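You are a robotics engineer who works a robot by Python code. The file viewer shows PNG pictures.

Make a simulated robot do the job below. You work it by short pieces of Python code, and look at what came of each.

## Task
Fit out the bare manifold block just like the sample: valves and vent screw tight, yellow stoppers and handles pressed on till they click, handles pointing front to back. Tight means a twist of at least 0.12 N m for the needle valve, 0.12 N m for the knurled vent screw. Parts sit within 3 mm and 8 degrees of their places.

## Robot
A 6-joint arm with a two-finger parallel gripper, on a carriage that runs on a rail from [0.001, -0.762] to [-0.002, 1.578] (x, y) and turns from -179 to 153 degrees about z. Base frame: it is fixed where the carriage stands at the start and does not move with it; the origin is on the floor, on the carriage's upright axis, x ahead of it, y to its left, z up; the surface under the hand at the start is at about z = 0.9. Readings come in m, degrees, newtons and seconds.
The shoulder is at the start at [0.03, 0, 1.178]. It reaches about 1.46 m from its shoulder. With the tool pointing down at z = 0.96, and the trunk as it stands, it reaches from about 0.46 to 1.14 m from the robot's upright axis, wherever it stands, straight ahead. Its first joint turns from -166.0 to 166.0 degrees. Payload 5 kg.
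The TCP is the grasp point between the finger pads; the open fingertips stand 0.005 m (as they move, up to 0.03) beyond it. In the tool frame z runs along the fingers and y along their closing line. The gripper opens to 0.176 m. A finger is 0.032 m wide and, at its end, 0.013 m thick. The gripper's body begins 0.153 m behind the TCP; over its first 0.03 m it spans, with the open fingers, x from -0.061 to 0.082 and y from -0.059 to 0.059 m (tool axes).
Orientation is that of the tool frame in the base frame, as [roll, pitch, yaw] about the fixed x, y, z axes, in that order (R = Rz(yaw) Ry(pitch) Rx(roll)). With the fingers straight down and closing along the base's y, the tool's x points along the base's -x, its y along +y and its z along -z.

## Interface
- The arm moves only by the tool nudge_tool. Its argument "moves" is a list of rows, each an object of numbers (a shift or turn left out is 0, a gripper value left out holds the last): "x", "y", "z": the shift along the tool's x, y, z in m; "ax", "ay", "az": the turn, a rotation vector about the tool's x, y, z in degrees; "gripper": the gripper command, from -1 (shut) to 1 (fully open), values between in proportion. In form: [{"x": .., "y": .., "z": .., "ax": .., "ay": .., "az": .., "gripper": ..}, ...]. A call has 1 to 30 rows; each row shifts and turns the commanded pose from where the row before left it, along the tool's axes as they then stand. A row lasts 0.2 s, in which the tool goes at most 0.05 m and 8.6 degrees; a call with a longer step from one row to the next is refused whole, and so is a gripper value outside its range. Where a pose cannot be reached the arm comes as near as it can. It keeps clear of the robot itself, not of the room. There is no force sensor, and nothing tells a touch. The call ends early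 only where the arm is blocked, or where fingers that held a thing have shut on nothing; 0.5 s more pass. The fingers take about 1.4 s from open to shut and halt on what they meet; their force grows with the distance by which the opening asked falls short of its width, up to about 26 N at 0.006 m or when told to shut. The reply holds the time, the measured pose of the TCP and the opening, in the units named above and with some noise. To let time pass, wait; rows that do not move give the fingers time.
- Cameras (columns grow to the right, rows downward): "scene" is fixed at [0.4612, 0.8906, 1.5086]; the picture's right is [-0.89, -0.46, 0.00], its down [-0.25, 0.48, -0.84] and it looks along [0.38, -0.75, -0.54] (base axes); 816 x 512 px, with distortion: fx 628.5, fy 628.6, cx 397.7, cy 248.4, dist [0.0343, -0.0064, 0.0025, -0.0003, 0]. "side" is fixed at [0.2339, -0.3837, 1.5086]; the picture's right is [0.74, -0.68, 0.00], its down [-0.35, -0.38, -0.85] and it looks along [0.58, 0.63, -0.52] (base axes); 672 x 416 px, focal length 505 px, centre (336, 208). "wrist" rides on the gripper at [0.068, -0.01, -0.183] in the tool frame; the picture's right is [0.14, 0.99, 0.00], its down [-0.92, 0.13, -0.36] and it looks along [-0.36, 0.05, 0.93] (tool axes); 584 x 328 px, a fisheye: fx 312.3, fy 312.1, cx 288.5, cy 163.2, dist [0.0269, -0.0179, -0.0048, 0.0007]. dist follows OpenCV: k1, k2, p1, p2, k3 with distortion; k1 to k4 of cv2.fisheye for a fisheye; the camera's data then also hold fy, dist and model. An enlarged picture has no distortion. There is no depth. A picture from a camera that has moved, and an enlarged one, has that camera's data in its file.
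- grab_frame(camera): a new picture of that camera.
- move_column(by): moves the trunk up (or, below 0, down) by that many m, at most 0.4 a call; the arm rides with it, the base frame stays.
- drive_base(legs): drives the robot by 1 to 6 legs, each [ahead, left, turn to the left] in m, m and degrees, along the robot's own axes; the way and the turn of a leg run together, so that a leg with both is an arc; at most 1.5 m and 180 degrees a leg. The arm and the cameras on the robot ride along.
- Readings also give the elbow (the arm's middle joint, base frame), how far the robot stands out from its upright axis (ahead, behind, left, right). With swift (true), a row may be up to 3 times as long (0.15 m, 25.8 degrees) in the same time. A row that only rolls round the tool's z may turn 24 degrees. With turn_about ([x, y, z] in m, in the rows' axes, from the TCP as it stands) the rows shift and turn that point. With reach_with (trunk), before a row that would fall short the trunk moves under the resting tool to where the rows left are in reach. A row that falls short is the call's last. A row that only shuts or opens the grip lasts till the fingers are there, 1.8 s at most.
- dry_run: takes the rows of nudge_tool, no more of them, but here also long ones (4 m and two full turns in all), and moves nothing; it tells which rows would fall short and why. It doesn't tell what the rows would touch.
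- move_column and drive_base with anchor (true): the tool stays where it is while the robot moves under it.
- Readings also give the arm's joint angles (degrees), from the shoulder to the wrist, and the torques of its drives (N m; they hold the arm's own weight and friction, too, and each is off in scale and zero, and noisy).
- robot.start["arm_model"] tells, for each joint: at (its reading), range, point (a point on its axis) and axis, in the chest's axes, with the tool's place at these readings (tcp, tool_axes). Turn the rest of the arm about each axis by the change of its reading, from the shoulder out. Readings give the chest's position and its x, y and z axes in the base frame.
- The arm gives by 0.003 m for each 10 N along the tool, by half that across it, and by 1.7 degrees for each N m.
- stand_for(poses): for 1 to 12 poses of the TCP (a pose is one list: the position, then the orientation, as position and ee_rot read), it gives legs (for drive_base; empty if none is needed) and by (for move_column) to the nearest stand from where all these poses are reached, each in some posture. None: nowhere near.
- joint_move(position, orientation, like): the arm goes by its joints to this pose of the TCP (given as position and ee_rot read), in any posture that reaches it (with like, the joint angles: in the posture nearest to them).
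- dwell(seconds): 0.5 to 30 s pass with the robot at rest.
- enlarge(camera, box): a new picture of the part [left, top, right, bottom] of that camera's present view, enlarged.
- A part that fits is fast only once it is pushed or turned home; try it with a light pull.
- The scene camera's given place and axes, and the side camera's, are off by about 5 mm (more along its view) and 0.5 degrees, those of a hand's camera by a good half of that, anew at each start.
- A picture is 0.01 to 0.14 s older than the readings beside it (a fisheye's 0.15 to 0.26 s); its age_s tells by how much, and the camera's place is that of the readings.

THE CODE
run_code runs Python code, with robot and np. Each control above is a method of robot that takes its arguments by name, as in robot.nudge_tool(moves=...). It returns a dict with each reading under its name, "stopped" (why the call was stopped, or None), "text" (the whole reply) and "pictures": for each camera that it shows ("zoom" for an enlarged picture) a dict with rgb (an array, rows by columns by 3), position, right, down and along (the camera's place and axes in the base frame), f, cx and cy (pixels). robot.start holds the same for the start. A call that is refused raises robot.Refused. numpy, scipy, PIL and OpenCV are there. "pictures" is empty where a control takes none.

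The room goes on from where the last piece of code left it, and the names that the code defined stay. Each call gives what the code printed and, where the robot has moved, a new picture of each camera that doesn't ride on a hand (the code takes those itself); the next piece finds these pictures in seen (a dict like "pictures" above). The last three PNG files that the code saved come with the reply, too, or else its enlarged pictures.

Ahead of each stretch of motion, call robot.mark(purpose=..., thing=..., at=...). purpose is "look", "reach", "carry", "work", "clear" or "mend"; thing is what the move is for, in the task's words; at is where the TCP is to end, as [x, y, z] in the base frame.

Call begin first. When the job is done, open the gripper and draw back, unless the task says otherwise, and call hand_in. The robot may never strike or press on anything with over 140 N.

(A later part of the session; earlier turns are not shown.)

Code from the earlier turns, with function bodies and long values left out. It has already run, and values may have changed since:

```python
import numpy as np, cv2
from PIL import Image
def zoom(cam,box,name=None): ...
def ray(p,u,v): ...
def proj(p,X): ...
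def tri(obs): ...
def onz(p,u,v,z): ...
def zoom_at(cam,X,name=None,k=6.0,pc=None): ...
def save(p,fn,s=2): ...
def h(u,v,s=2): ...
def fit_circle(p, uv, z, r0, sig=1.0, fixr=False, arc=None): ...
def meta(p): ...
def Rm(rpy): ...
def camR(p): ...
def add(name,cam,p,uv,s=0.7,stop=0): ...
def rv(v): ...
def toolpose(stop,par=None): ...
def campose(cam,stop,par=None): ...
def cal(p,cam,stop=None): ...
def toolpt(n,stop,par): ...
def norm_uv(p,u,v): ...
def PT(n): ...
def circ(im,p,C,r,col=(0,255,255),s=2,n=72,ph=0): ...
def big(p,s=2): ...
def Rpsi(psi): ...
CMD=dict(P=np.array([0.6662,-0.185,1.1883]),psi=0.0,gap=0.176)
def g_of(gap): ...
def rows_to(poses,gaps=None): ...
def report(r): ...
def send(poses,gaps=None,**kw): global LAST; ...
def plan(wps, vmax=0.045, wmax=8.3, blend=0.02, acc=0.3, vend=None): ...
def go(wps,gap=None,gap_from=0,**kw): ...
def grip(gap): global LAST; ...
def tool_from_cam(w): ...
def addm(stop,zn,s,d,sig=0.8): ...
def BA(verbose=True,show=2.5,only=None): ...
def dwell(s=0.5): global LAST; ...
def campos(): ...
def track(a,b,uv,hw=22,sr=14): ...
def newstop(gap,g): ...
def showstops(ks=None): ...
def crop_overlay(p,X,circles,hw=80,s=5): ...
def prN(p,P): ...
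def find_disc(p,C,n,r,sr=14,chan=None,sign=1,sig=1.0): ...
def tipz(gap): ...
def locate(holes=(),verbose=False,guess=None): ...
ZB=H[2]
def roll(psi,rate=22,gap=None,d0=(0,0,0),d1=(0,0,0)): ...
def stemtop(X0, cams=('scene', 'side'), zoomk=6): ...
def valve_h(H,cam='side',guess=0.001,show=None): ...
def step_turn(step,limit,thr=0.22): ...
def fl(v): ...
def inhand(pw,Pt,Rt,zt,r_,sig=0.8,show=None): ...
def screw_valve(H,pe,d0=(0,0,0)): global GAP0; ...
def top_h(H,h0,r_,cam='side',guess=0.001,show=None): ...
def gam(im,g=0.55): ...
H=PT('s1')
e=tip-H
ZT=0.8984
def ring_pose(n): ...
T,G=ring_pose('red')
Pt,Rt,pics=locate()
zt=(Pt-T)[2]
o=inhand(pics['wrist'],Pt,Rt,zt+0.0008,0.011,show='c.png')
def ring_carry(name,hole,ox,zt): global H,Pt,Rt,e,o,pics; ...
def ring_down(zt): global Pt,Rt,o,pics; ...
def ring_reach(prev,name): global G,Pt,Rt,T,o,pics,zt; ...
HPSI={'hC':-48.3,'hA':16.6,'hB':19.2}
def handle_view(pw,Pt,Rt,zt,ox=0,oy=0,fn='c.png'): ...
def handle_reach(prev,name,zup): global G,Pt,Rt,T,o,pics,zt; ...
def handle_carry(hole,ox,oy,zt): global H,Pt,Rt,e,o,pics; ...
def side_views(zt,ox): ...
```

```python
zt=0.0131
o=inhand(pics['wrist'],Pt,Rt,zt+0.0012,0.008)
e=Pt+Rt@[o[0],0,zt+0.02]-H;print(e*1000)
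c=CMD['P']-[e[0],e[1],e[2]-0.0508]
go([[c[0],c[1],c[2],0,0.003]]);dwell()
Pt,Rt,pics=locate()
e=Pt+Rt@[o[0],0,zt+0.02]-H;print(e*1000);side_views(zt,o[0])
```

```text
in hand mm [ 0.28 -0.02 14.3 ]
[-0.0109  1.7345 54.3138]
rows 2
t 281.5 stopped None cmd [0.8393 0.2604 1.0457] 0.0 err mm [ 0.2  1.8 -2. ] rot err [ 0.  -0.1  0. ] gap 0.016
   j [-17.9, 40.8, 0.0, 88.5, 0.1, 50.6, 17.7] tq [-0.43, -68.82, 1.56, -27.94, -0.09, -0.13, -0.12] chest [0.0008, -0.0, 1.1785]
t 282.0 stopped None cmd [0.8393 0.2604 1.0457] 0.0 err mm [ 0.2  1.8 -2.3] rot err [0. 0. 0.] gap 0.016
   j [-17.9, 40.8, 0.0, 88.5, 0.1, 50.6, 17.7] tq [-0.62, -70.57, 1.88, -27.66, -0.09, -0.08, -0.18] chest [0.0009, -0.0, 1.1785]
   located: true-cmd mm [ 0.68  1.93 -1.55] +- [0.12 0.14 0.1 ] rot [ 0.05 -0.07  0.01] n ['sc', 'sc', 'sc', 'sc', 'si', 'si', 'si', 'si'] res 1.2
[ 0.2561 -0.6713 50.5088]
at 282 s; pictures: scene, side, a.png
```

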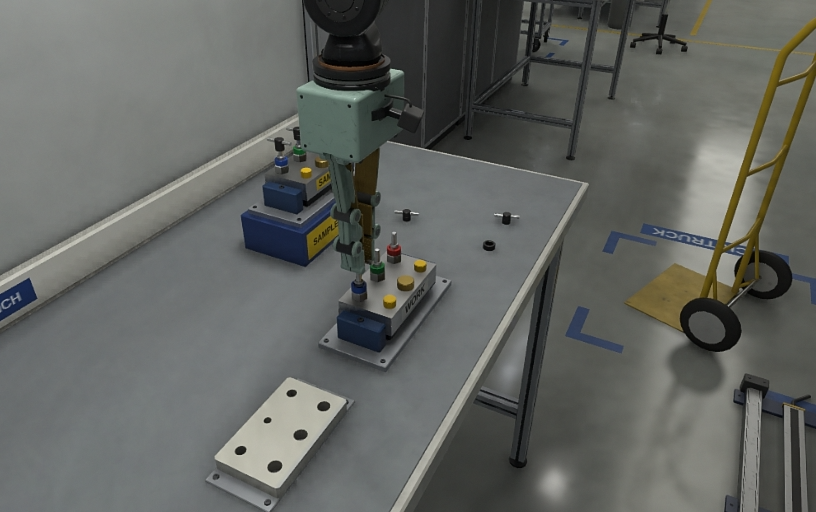

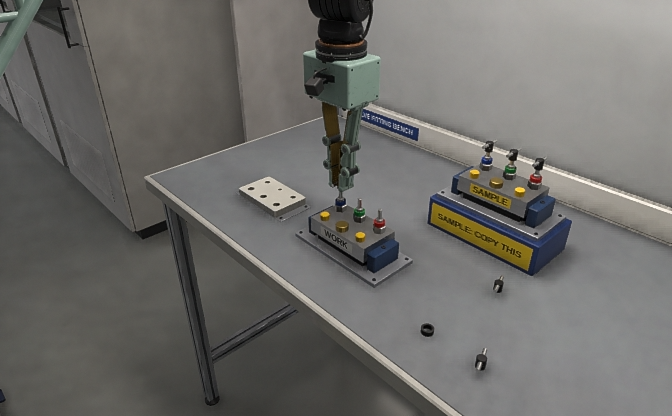

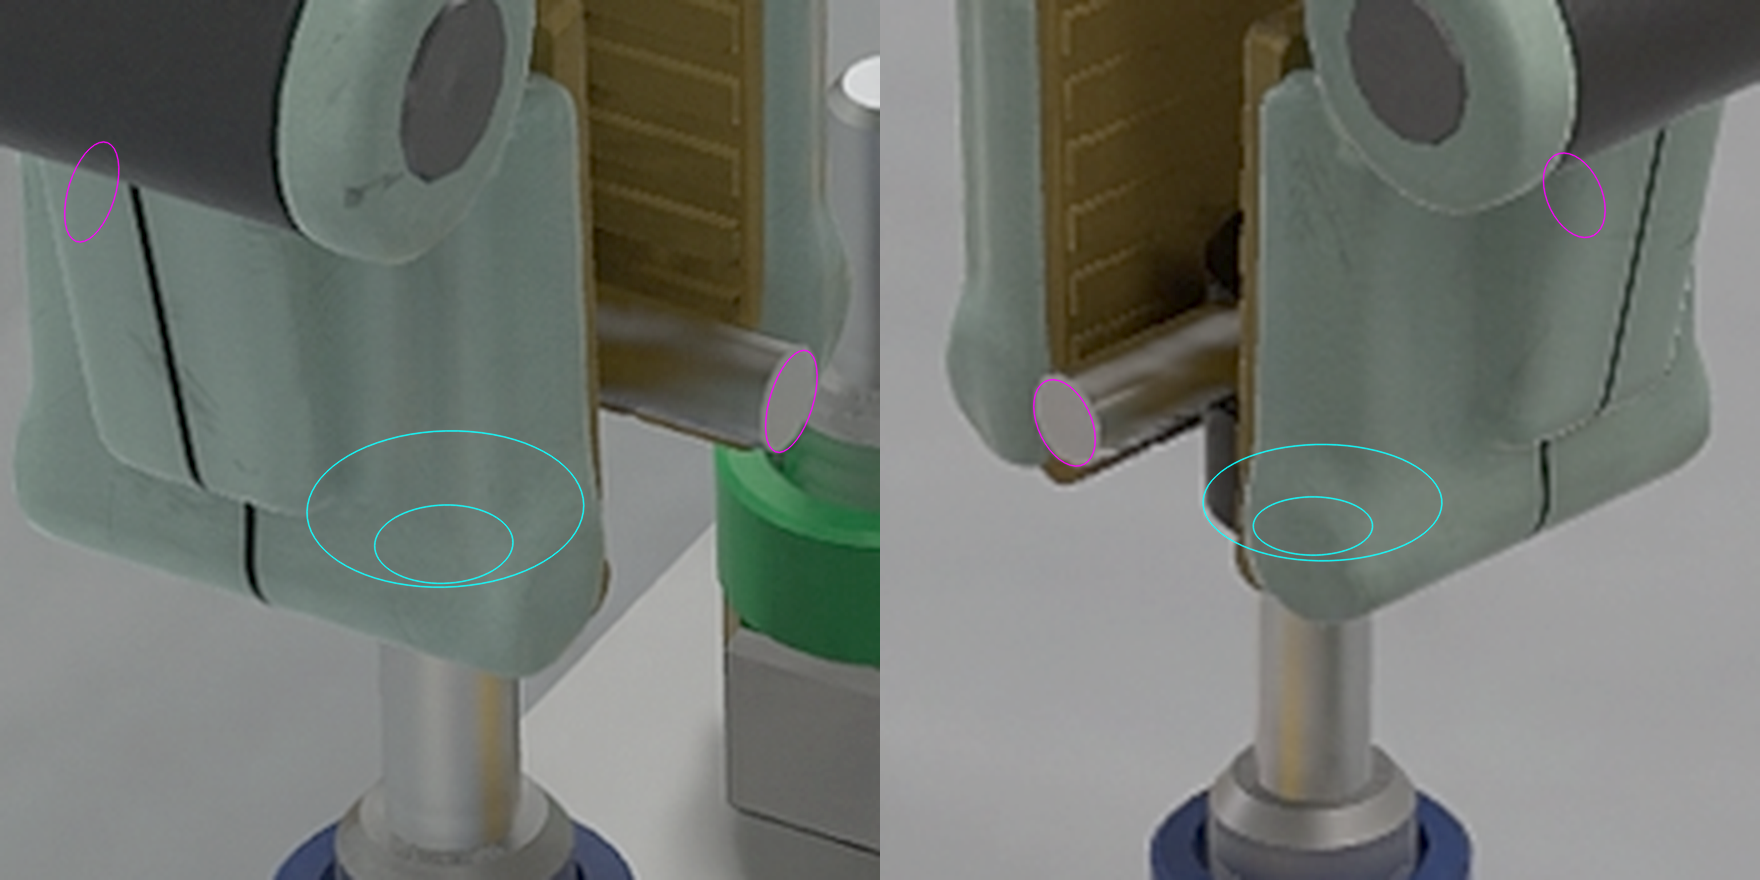

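```python
def hstate(zt):
    global Pt,Rt,pics,o2
    Pt,Rt,pics=locate();o2=inhand(pics['wrist'],Pt,Rt,zt+0.0012,0.008)
    b=Pt+Rt@[o[0],0,zt+0.02]-H;print('   hub bottom - hole',b*1000);return b
def handle_press(zt,k=0.8):
    c=CMD['P']-k*np.array([e[0],e[1],0]);zs=CMD['P'][2]-(e[2]-0.040)
    robot.mark(purpose='work',thing='handle',at=fl([H[0],H[1],ZB+0.06+zt]))
    go([[c[0],c[1],zs+0.0101,0,0.002],[c[0],c[1],zs+0.002,0,0.003]],blend=0.0005)
    b=hstate(zt)
    assert b[2]<0.0455 and abs(o2[0]-o[0])<0.0007
    go([[c[0],c[1],zs-0.0055,0,0.003]]);dwell()
    b=hstate(zt);side_views(zt,o[0])
    assert b[2]<0.0407 and abs(o2[0]-o[0])<0.0005
    go([[c[0],c[1],zs+0.002,0,0.003]]);dwell()
    b=hstate(zt);side_views(zt,o[0])
handle_press(zt)
```

```text
rows 4
t 283.2 stopped None cmd [0.8391 0.261  1.0372] 0.0 err mm [ 1.3  2.  -0.3] rot err [0.1 0.  0. ] gap 0.016
   j [-17.9, 41.2, 0.0, 88.7, 0.3, 50.0, 17.6] tq [0.81, -69.65, 2.23, -28.48, -0.61, -0.22, -0.19] chest [0.0009, 0.0001, 1.1785]
   located: true-cmd mm [ 0.78  1.82 -0.55] +- [0.12 0.14 0.1 ] rot [ 0.14 -0.04  0.02] n ['sc', 'sc', 'sc', 'sc', 'si', 'si', 'si', 'si'] res 1.0
   in hand mm [ 0.27 -0.02 14.3 ]
   hub bottom - hole [ 0.1235 -0.1992 42.9952]
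rows 3
t 284.0 stopped None cmd [0.8391 0.261  1.0297] 0.0 err mm [0.2 2.1 4.5] rot err [0. 0. 0.] gap 0.016
   j [-17.9, 41.4, 0.0, 88.8, 0.2, 49.7, 17.7] tq [2.04, -59.01, 1.84, -20.63, -0.71, -0.3, -0.13] chest [-0.0007, 0.001, 1.178]
t 284.5 stopped None cmd [0.8391 0.261  1.0297] 0.0 err mm [0.2 2.1 4.5] rot err [0.1 0.  0. ] gap 0.016
   j [-17.9, 41.4, 0.0, 88.8, 0.3, 49.7, 17.5] tq [2.08, -58.72, 1.33, -21.7, -1.23, -0.44, -0.13] chest [-0.0006, 0.0009, 1.178]
   located: true-cmd mm [0.6  2.04 3.61] +- [0.12 0.14 0.11] rot [ 0.15 -0.05  0.02] n ['sc', 'sc', 'sc', 'sc', 'si', 'si', 'si', 'si'] res 1.0
   in hand mm [ 0.25  0.03 14.3 ]
   hub bottom - hole [-0.0481  0.0296 39.6589]
rows 3
t 285.4 stopped None cmd [0.8391 0.261  1.0372] 0.0 err mm [ 0.2  2.1 -3. ] rot err [0.2 0.2 0.1] gap 0.016
   j [-17.9, 41.4, 0.0, 88.9, 0.3, 49.8, 17.6] tq [1.02, -77.06, 1.57, -30.4, -0.94, 0.28, -0.08] chest [-0.0017, 0.0008, 1.1785]
t 285.9 stopped None cmd [0.8391 0.261  1.0372] 0.0 err mm [ 0.2  2.1 -3. ] rot err [0.2 0.2 0.1] gap 0.016
   j [-17.9, 41.4, 0.0, 88.9, 0.3, 49.8, 17.6] tq [1.59, -75.58, 1.94, -30.32, -0.76, 0.12, -0.19] chest [-0.0017, 0.0008, 1.1786]
   located: true-cmd mm [ 0.53  2.12 -3.77] +- [0.13 0.14 0.1 ] rot [0.23 0.12 0.09] n ['sc', 'sc', 'sc', 'sc', 'si', 'si', 'si', 'si'] res 1.1
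   in hand mm [ 0.26  0.01 14.3 ]
   hub bottom - hole [-0.2111  0.1569 39.7762]
at 286 s; pictures: scene, side, a.png
```

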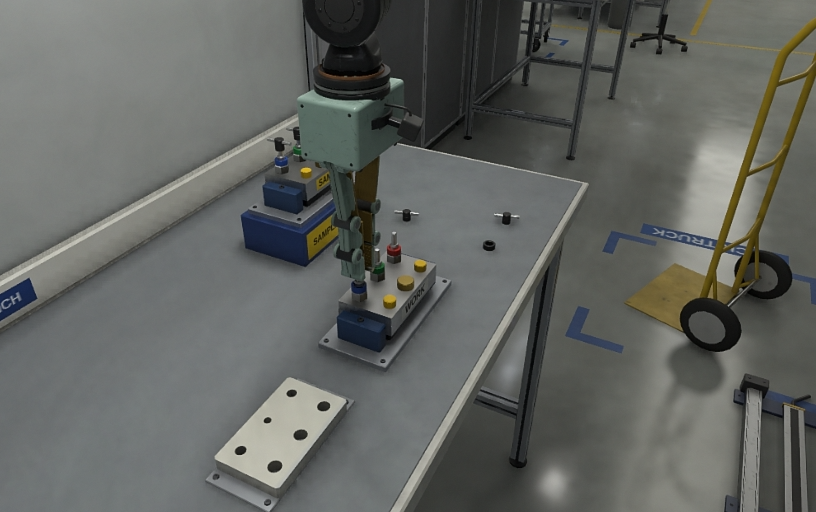

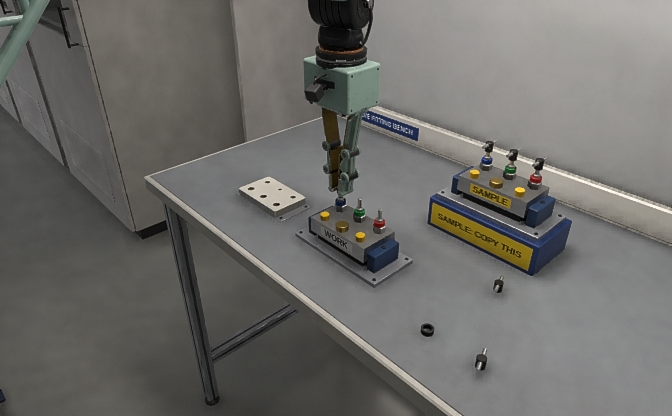

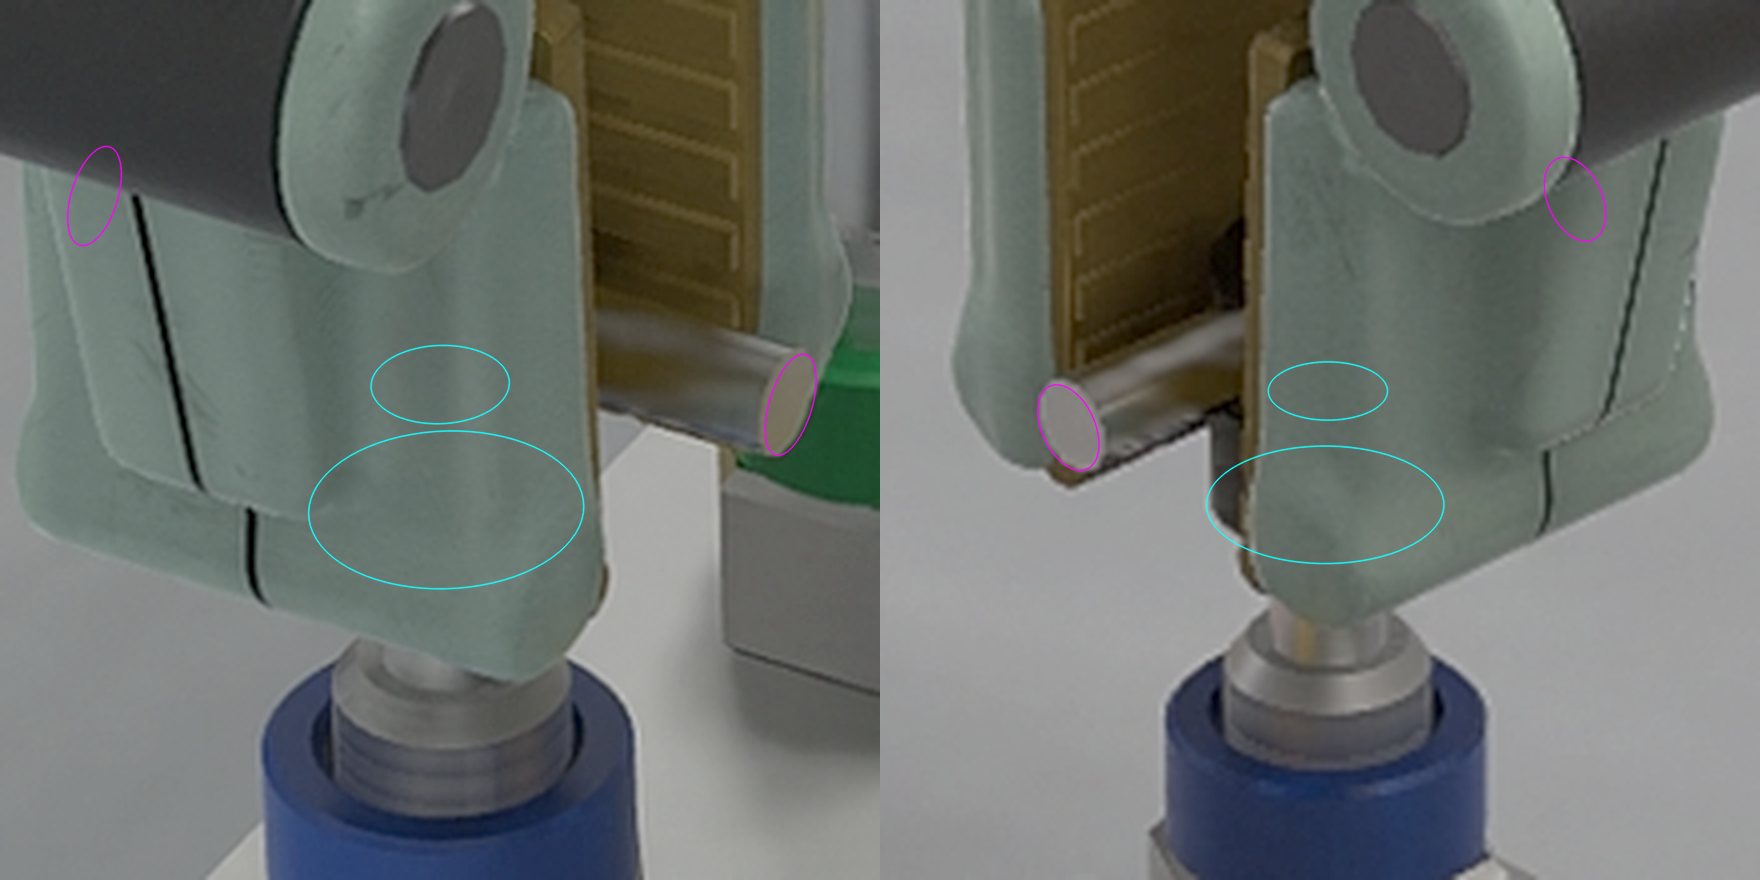

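```python
OFF=np.array([0.0008,0.0016,-0.0012])
def handle_reach(prev,name,zup):
    global T,G,Pt,Rt,pics,zt,o
    T=PT(name);T[2]=0.9181;G=np.array([T[0],T[1],ZT+0.0335]);c=CMD['P'].copy();p0=CMD['psi'];p1=HPSI[name];Q=G-OFF
    robot.mark(purpose='clear',thing=prev,at=fl([c[0],c[1],zup]))
    grip(0.032)
    robot.mark(purpose='reach',thing='handle',at=fl(G))
    go([[c[0],c[1],zup-0.025,p0,0.025],[c[0],c[1],zup,p0],[Q[0],Q[1],1.06,p1],[Q[0],Q[1],0.98,p1,0.035],[Q[0],Q[1],Q[2],p1,0.016]],blend=0.03);dwell()
    Pt,Rt,pics=locate(guess=CMD['P']+OFF)
    x=Rt.T@(T-Pt);print('part - tool',(T-Pt)*1000,x*1000)
    zt=(Pt-T)[2]
    o=inhand(pics['wrist'],Pt,Rt,zt+0.0012,0.008)
    handle_view(pics['wrist'],Pt,Rt,zt,o[0],o[1])
handle_reach('handle','hA',1.085)
save(zoom_at('scene',H+[0,0,0.03]),'a.png',1.5)
top_h(H,0.060,0.0068,cam='scene',guess=0)
```

```text
t 286.7 stopped None cmd [0.8391 0.261  1.0372] 0.0 err mm [ 1.9  1.4 -1.5] rot err [0.2 0.2 0.1] gap 0.0318
   j [-17.8, 41.3, 0.0, 88.7, 0.3, 50.0, 17.5] tq [-1.23, -70.58, 1.65, -27.71, -0.15, 0.01, -0.05] chest [-0.002, 0.0006, 1.1787]
rows 16
t 290.4 stopped None cmd [ 0.9246 -0.0639  0.9331] 16.6 err mm [ 0.9  1.5 -1.8] rot err [-0.03  0.1   0.1 ] gap 0.0318
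   j [3.9, 50.2, 0.0, 84.0, -0.2, 45.7, -20.6] tq [-0.84, -76.83, 1.93, -25.78, -0.16, -0.09, -0.05] chest [-0.0019, 0.0006, 1.1787]
t 290.9 stopped None cmd [ 0.9246 -0.0639  0.9331] 16.6 err mm [ 1.1  1.5 -1.6] rot err [-0.1  -0.03  0.1 ] gap 0.0318
   j [3.9, 50.2, 0.0, 84.0, -0.2, 45.7, -20.6] tq [-0.8, -76.97, 1.8, -26.05, -0.06, -0.04, -0.12] chest [-0.0019, 0.0006, 1.1786]
   located: true-cmd mm [-0.25  1.29 -1.24] +- [1.95 0.93 1.56] rot [-0.17 -0.06  0.15] n ['si', 'si', 'si', 'si'] res 0.8
part - tool [  1.0464   0.3112 -13.7646] [-1.0894  0.0404 13.7648]
   in hand mm [-0.89 -0.18 14.97]
   top above seated height mm 0.3 side err px 0.18
at 291 s; pictures: scene, side, c.png, a.png
```

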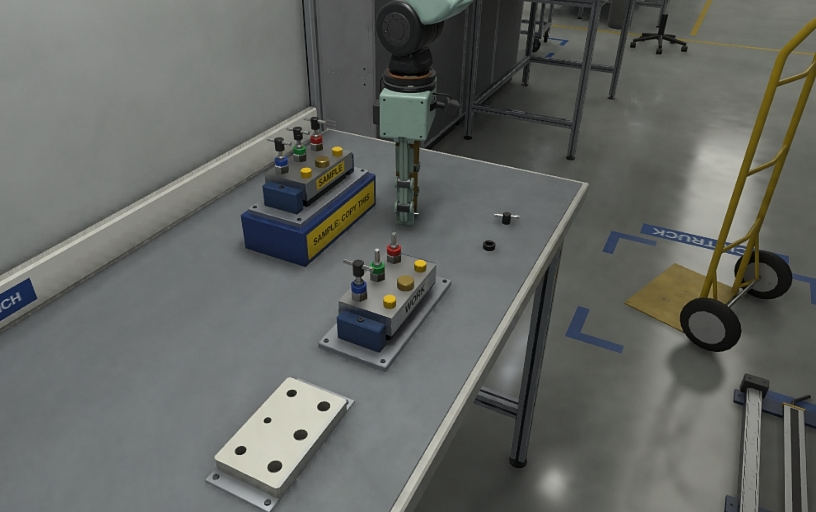

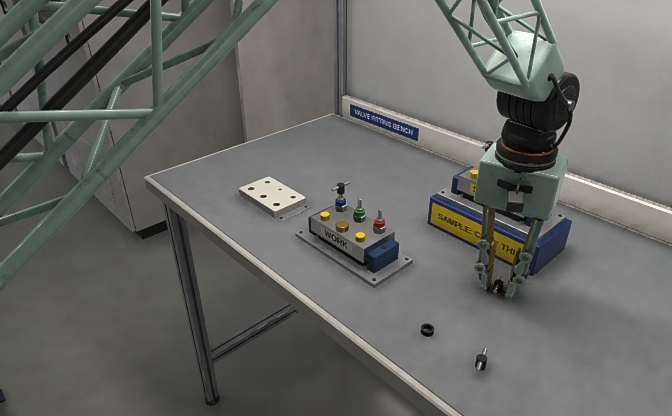

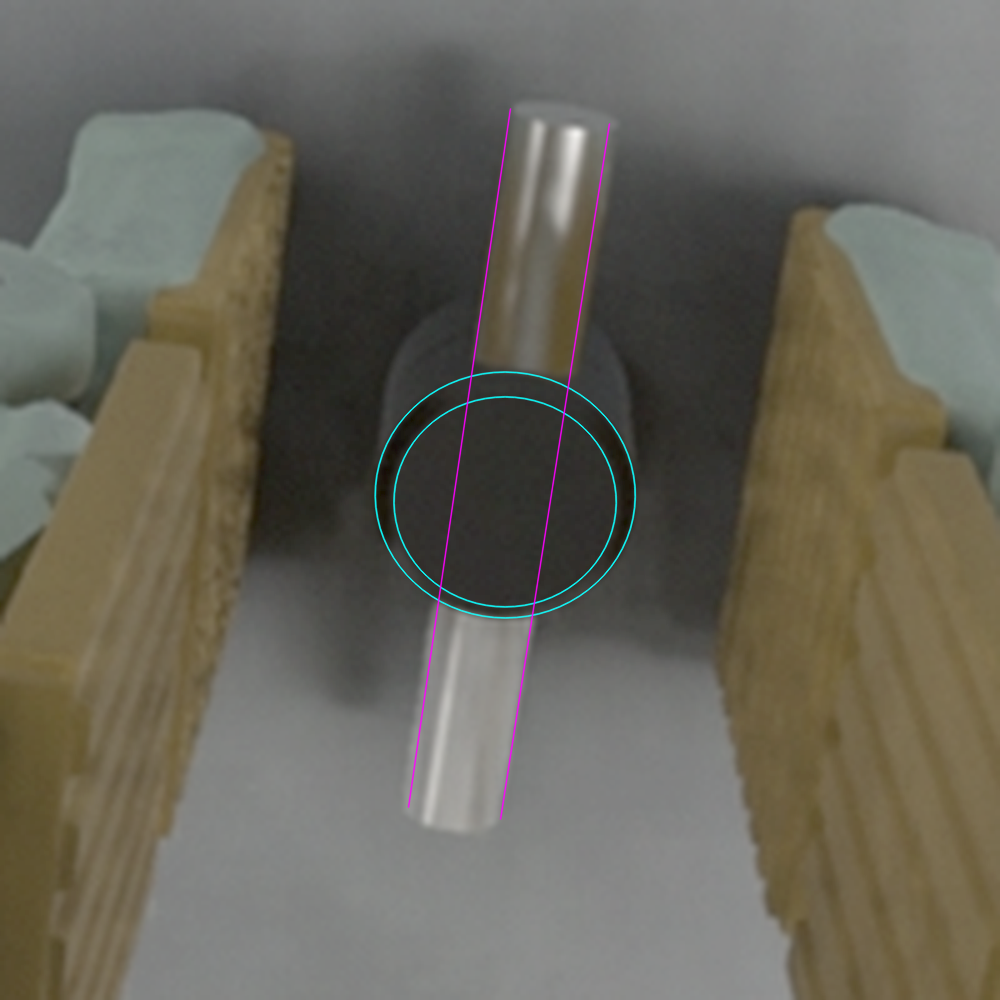

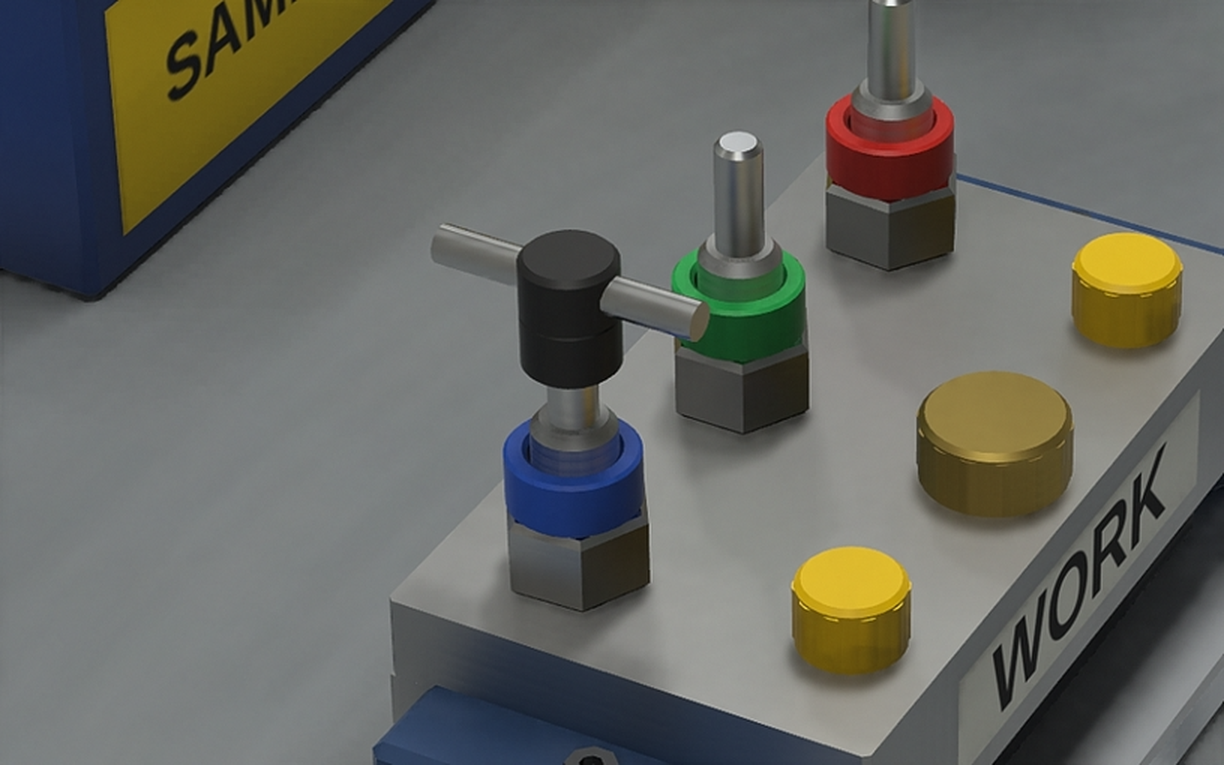

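```python
def handle_carry(hole,ox,oy,zt):
    global H,Pt,Rt,pics,e,o
    psi=CMD['psi']
    if abs(oy)>0.001: send([np.r_[CMD['P']+Rpsi(psi)@[0,oy,0],psi]],[0.024])
    g=grip(0.0)['finger_gap'];assert 0.014<g<0.017
    H=PT(hole);c=CMD['P'].copy();D=H-Rpsi(0)@[ox,0,0]-OFF
    robot.mark(purpose='carry',thing='handle',at=fl([H[0],H[1],ZB+0.06+zt]))
    go([[c[0],c[1],c[2]+0.015,psi,0.02],[c[0],c[1],1.085,psi*0.6],[D[0],D[1],1.085,0],[D[0],D[1],D[2]+0.0728+zt,0,0.012]],blend=0.03);dwell()
    Pt,Rt,pics=locate(guess=CMD['P']+OFF)
    o=inhand(pics['wrist'],Pt,Rt,zt+0.0012,0.008)
    handle_view(pics['wrist'],Pt,Rt,zt,o[0],o[1],'b.png')
    e=Pt+Rt@[o[0],0,zt+0.02]-H;print('hub bottom - hole',e*1000)
    side_views(zt,o[0])
handle_carry('v2',-0.0009,0,zt)
```

```text
t 291.7 stopped None cmd [ 0.9246 -0.0639  0.9331] 16.6 err mm [ 1.1  1.5 -1.7] rot err [-0.1  -0.03  0.1 ] gap 0.0159
   j [3.9, 50.2, 0.0, 84.0, -0.2, 45.7, -20.6] tq [-0.91, -76.4, 1.68, -26.58, -0.15, -0.05, -0.15] chest [-0.0019, 0.0006, 1.1786]
rows 15
t 295.1 stopped None cmd [0.8379 0.2076 1.0483] 0.0 err mm [ 0.  -0.1 -1.9] rot err [0.2 0.1 0.2] gap 0.0159
   j [-14.3, 39.5, 0.0, 90.9, 0.3, 49.6, 13.9] tq [-1.33, -69.62, 2.18, -27.47, -0.13, -0.14, -0.1] chest [-0.0019, 0.0006, 1.1786]
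t 295.6 stopped None cmd [0.8379 0.2076 1.0483] 0.0 err mm [ 0.1  0.  -1.4] rot err [0.2 0.  0.2] gap 0.0159
   j [-14.3, 39.5, 0.0, 90.9, 0.2, 49.6, 13.9] tq [-0.37, -68.99, 1.68, -27.24, 0.02, -0.09, -0.13] chest [-0.0019, 0.0006, 1.1786]
   located: true-cmd mm [ 0.78  0.42 -0.9 ] +- [0.12 0.14 0.1 ] rot [ 0.18 -0.04  0.23] n ['sc', 'sc', 'sc', 'sc', 'si', 'si', 'si', 'si'] res 1.0
   in hand mm [-0.91 -0.05 14.97]
hub bottom - hole [ 0.0088 -1.0711 53.1   ]
at 296 s; pictures: scene, side, b.png, a.png
```

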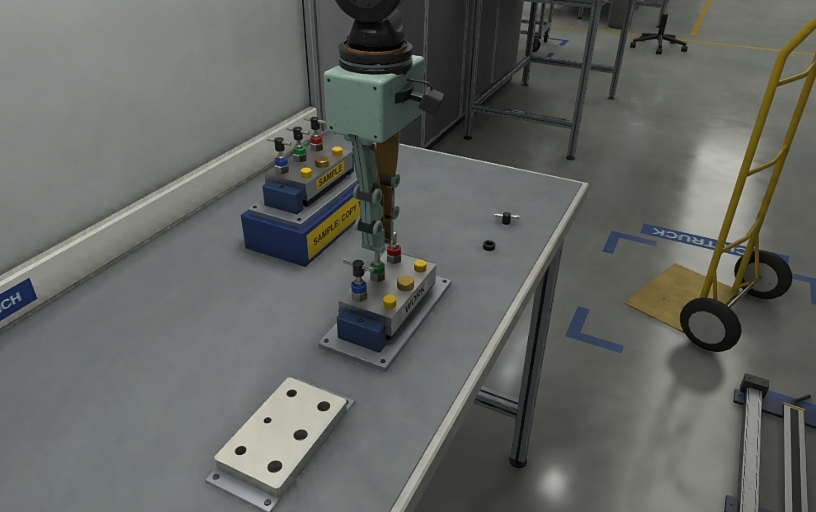

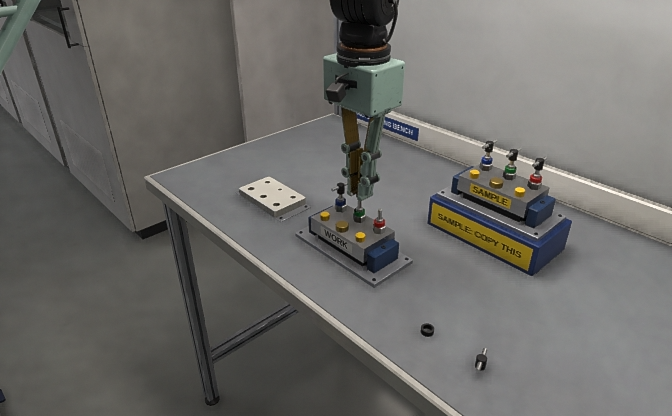

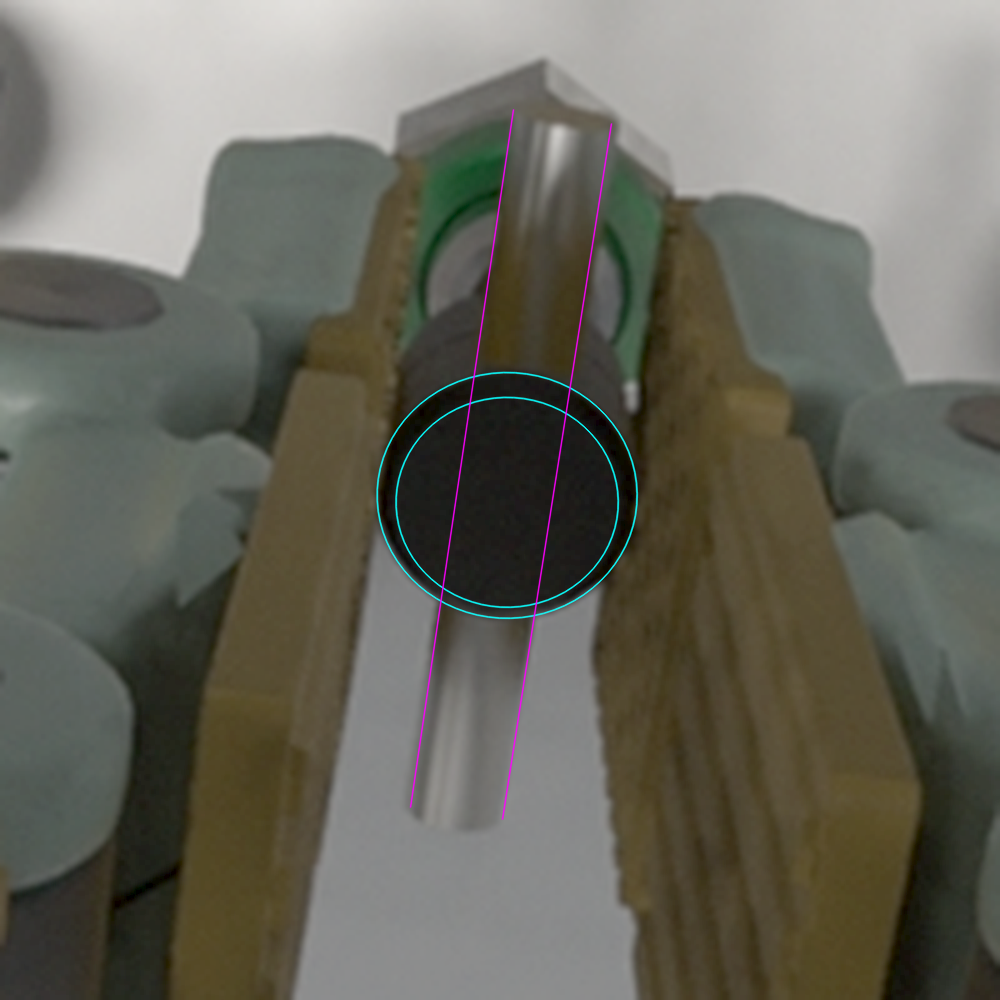

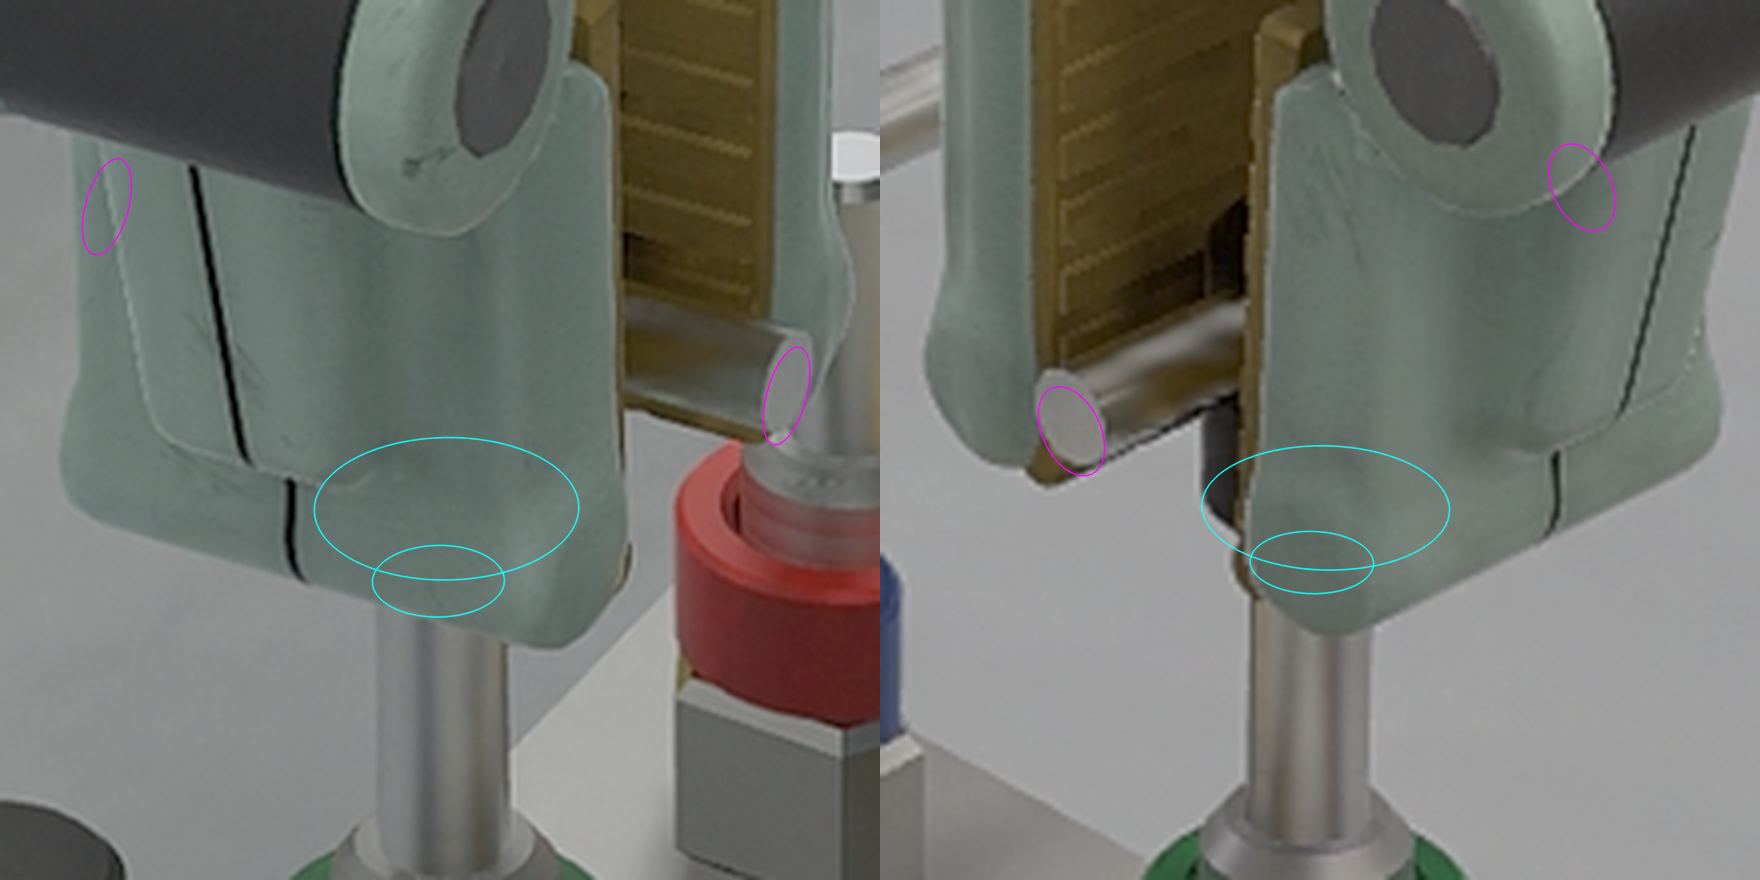

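```python
zt=0.0131
o=inhand(pics['wrist'],Pt,Rt,zt+0.0012,0.008)
e=Pt+Rt@[o[0],0,zt+0.02]-H;print(e*1000)
def handle_press(zt,k=0.9):
    c=CMD['P']-k*np.array([e[0],e[1],0]);zs=CMD['P'][2]-(e[2]-0.040)
    robot.mark(purpose='work',thing='handle',at=fl([H[0],H[1],ZB+0.06+zt]))
    go([[c[0],c[1],c[2]-0.0012,0,0.002],[c[0],c[1],zs+0.009,0,0.002],[c[0],c[1],zs+0.002,0,0.003]],blend=0.0005)
    b=hstate(zt)
    assert b[2]<0.0455 and abs(o2[0]-o[0])<0.0007
    go([[c[0],c[1],zs-0.0058,0,0.003]]);dwell()
    b=hstate(zt);side_views(zt,o[0])
    assert b[2]<0.0405 and abs(o2[0]-o[0])<0.0005
    go([[c[0],c[1],zs+0.0015,0,0.003]]);dwell()
    b=hstate(zt);side_views(zt,o[0])
handle_press(zt)
```

```text
in hand mm [-0.66 -0.06 14.3 ]
[-0.2352 -1.0741 53.7645]
rows 6
t 297.3 stopped None cmd [0.8381 0.2085 1.0365] 0.0 err mm [ 2.   0.9 -0.3] rot err [0.2 0.  0.2] gap 0.0159
   j [-14.4, 40.2, 0.0, 91.3, 0.2, 48.6, 14.0] tq [-0.94, -68.82, 1.92, -27.03, 0.06, -0.13, -0.15] chest [-0.0019, 0.0006, 1.1786]
   located: true-cmd mm [ 0.89  0.86 -0.76] +- [0.12 0.14 0.11] rot [ 0.22 -0.03  0.21] n ['sc', 'sc', 'sc', 'sc', 'si', 'si', 'si', 'si'] res 1.1
   in hand mm [-0.66 -0.07 14.3 ]
   hub bottom - hole [ 0.0869  0.3564 42.1393]
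rows 3
t 298.1 stopped None cmd [0.8381 0.2085 1.0287] 0.0 err mm [0.1 0.6 5.3] rot err [ 0.2 -0.1  0.2] gap 0.0159
   j [-14.4, 40.3, 0.0, 91.4, 0.2, 48.3, 14.1] tq [-1.18, -57.12, 1.52, -21.21, 0.17, -0.78, -0.16] chest [-0.0006, 0.0002, 1.1784]
t 298.6 stopped None cmd [0.8381 0.2085 1.0287] 0.0 err mm [0.1 0.6 5.3] rot err [ 0.1 -0.1  0.2] gap 0.0159
   j [-14.4, 40.3, 0.0, 91.4, 0.1, 48.3, 14.1] tq [-1.69, -58.32, 1.9, -21.73, 0.08, -0.62, -0.09] chest [-0.0005, 0.0002, 1.1784]
   located: true-cmd mm [0.81 0.67 4.44] +- [0.12 0.14 0.1 ] rot [ 0.1  -0.13  0.22] n ['sc', 'sc', 'sc', 'sc', 'si', 'si', 'si', 'si'] res 0.8
   in hand mm [-0.66 -0.04 14.3 ]
   hub bottom - hole [ 0.0597  0.102  39.5374]
rows 3
t 299.4 stopped None cmd [0.8381 0.2085 1.036 ] 0.0 err mm [ 0.1  0.6 -1.9] rot err [-0.  -0.   0.3] gap 0.0159
   j [-14.5, 40.2, 0.0, 91.4, 0.0, 48.3, 14.2] tq [-2.69, -71.44, 2.05, -28.09, 0.6, 0.36, -0.16] chest [-0.0005, -0.0, 1.1779]
t 299.9 stopped None cmd [0.8381 0.2085 1.036 ] 0.0 err mm [ 0.1  0.6 -1.9] rot err [ 0.  -0.1  0.2] gap 0.0159
   j [-14.5, 40.2, 0.0, 91.4, 0.0, 48.3, 14.3] tq [-2.6, -71.12, 1.91, -27.22, 0.61, 0.19, -0.08] chest [-0.0006, -0.0, 1.178]
   located: true-cmd mm [ 0.83  0.71 -2.79] +- [0.12 0.14 0.1 ] rot [-0.04 -0.15  0.23] n ['sc', 'sc', 'sc', 'sc', 'si', 'si', 'si', 'si'] res 0.8
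   in hand mm [-0.65 -0.06 14.3 ]
   hub bottom - hole [ 0.0877  0.0594 39.6102]
at 300 s; pictures: scene, side, a.png
```

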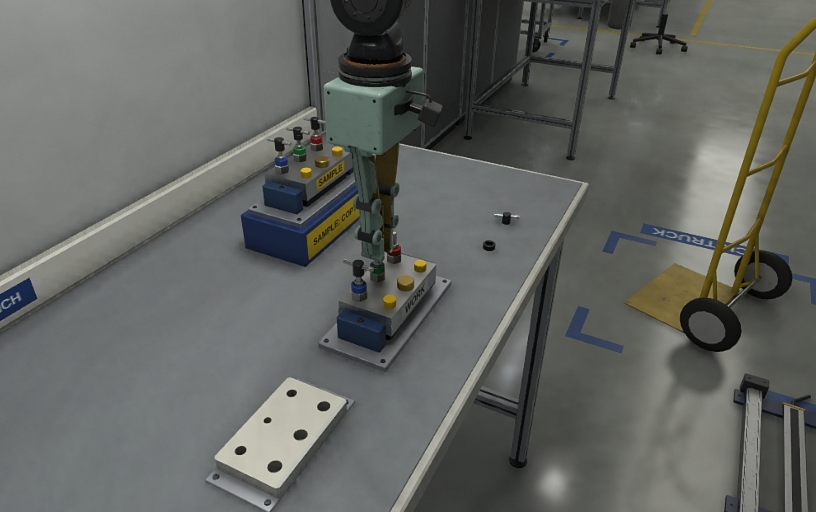

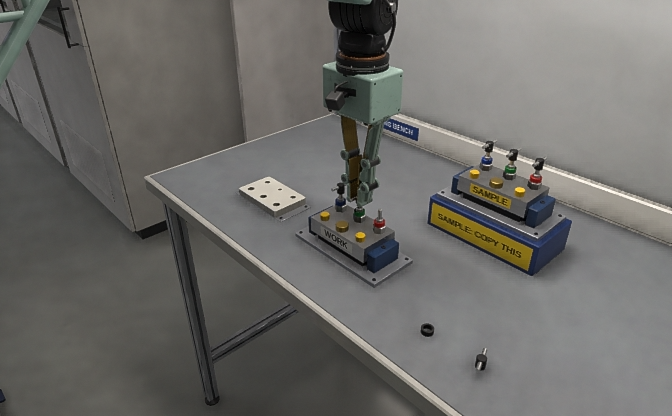

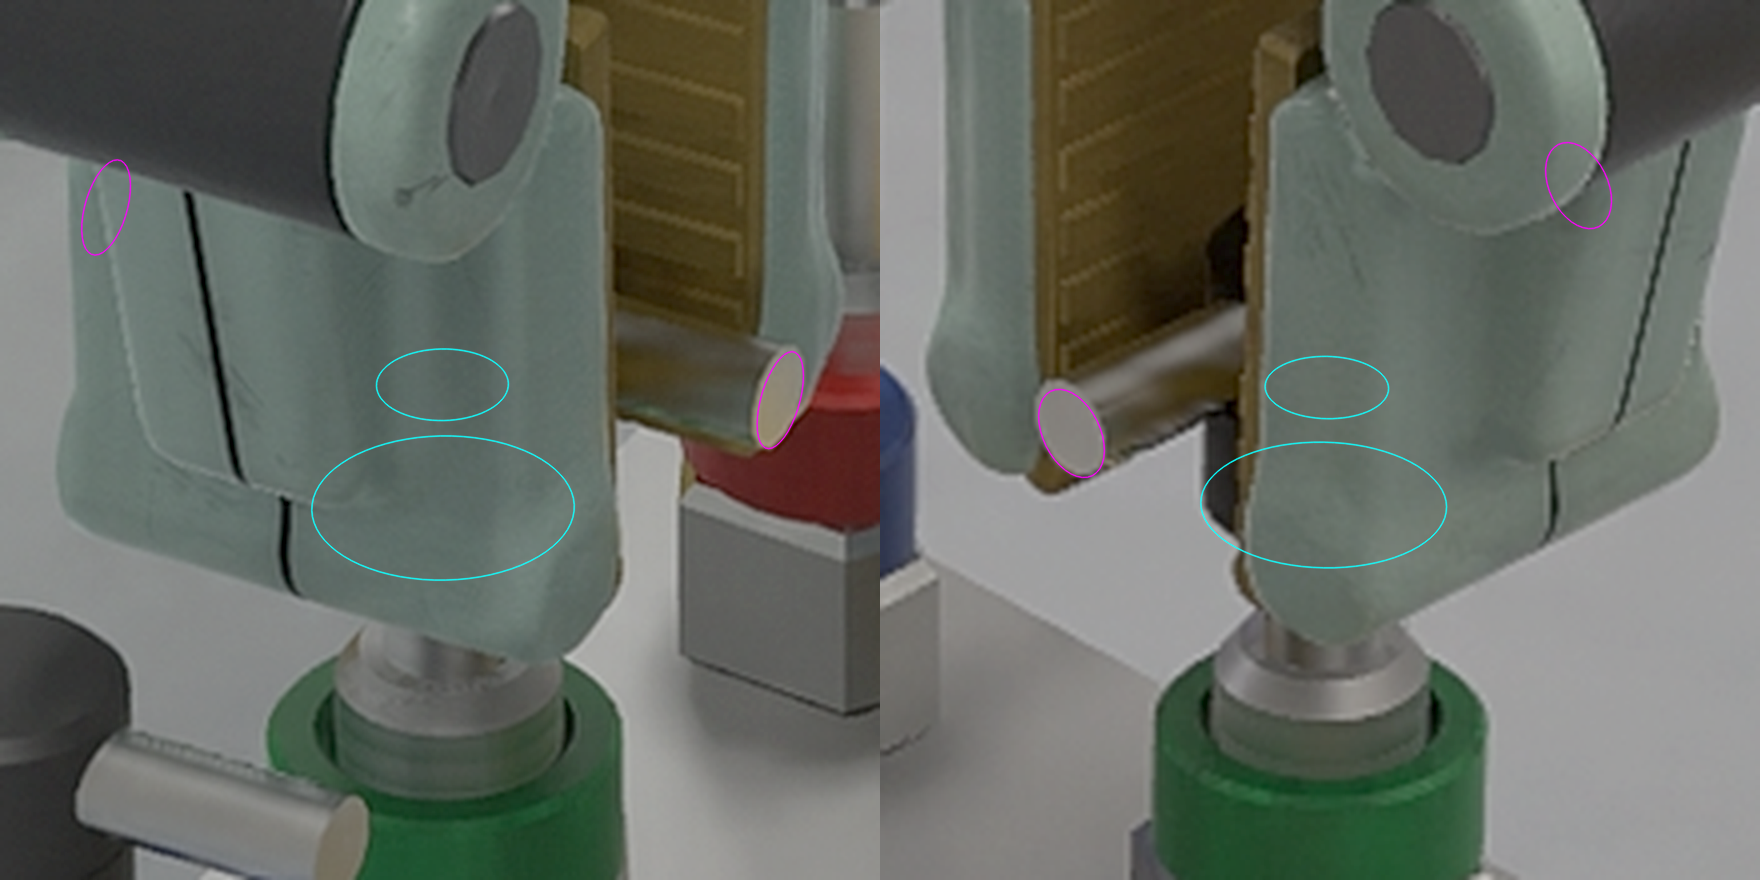

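```python
OFF=np.array([0.0008,0.001,-0.0012])
handle_reach('handle','hB',1.085)
save(zoom_at('scene',H+[0,0,0.03]),'a.png',1.5)
top_h(H,0.060,0.0068,cam='scene',guess=0)
```

```text
t 300.7 stopped None cmd [0.8381 0.2085 1.036 ] 0.0 err mm [ 0.2  1.  -1.9] rot err [ 0.  -0.1  0.3] gap 0.0318
   j [-14.6, 40.2, 0.0, 91.4, -0.1, 48.4, 14.4] tq [-0.44, -68.69, 1.77, -27.8, -0.01, 0.03, -0.16] chest [-0.0007, 0.0001, 1.178]
rows 17
t 304.6 stopped None cmd [ 0.7515 -0.1423  0.9331] 19.2 err mm [ 2.4 -0.4 -0.5] rot err [-0.03  0.09 -0.  ] gap 0.0318
   j [11.0, 40.4, 0.0, 108.3, -0.4, 31.4, -29.8] tq [-0.89, -64.02, 1.79, -20.39, -0.1, -0.07, -0.1] chest [-0.0009, 0.0001, 1.1781]
t 305.1 stopped None cmd [ 0.7515 -0.1423  0.9331] 19.2 err mm [ 2.5 -0.4 -0.5] rot err [-0.13  0.06  0.  ] gap 0.0318
   j [11.0, 40.3, 0.0, 108.4, -0.4, 31.4, -29.8] tq [-0.76, -64.11, 1.77, -20.98, -0.11, -0.05, -0.06] chest [-0.0007, 0.0001, 1.178]
   located: true-cmd mm [ 0.6  -0.06  0.95] +- [1.62 0.77 1.73] rot [-0.14  0.06  0.01] n ['si', 'si', 'si', 'si'] res 0.5
part - tool [  0.1991   1.0638 -15.9486] [-0.5666  0.9706 15.9457]
   in hand mm [ 0.2   0.93 17.15]
   top above seated height mm 0.35 side err px 0.59
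at 305 s; pictures: scene, side, c.png, a.png
```

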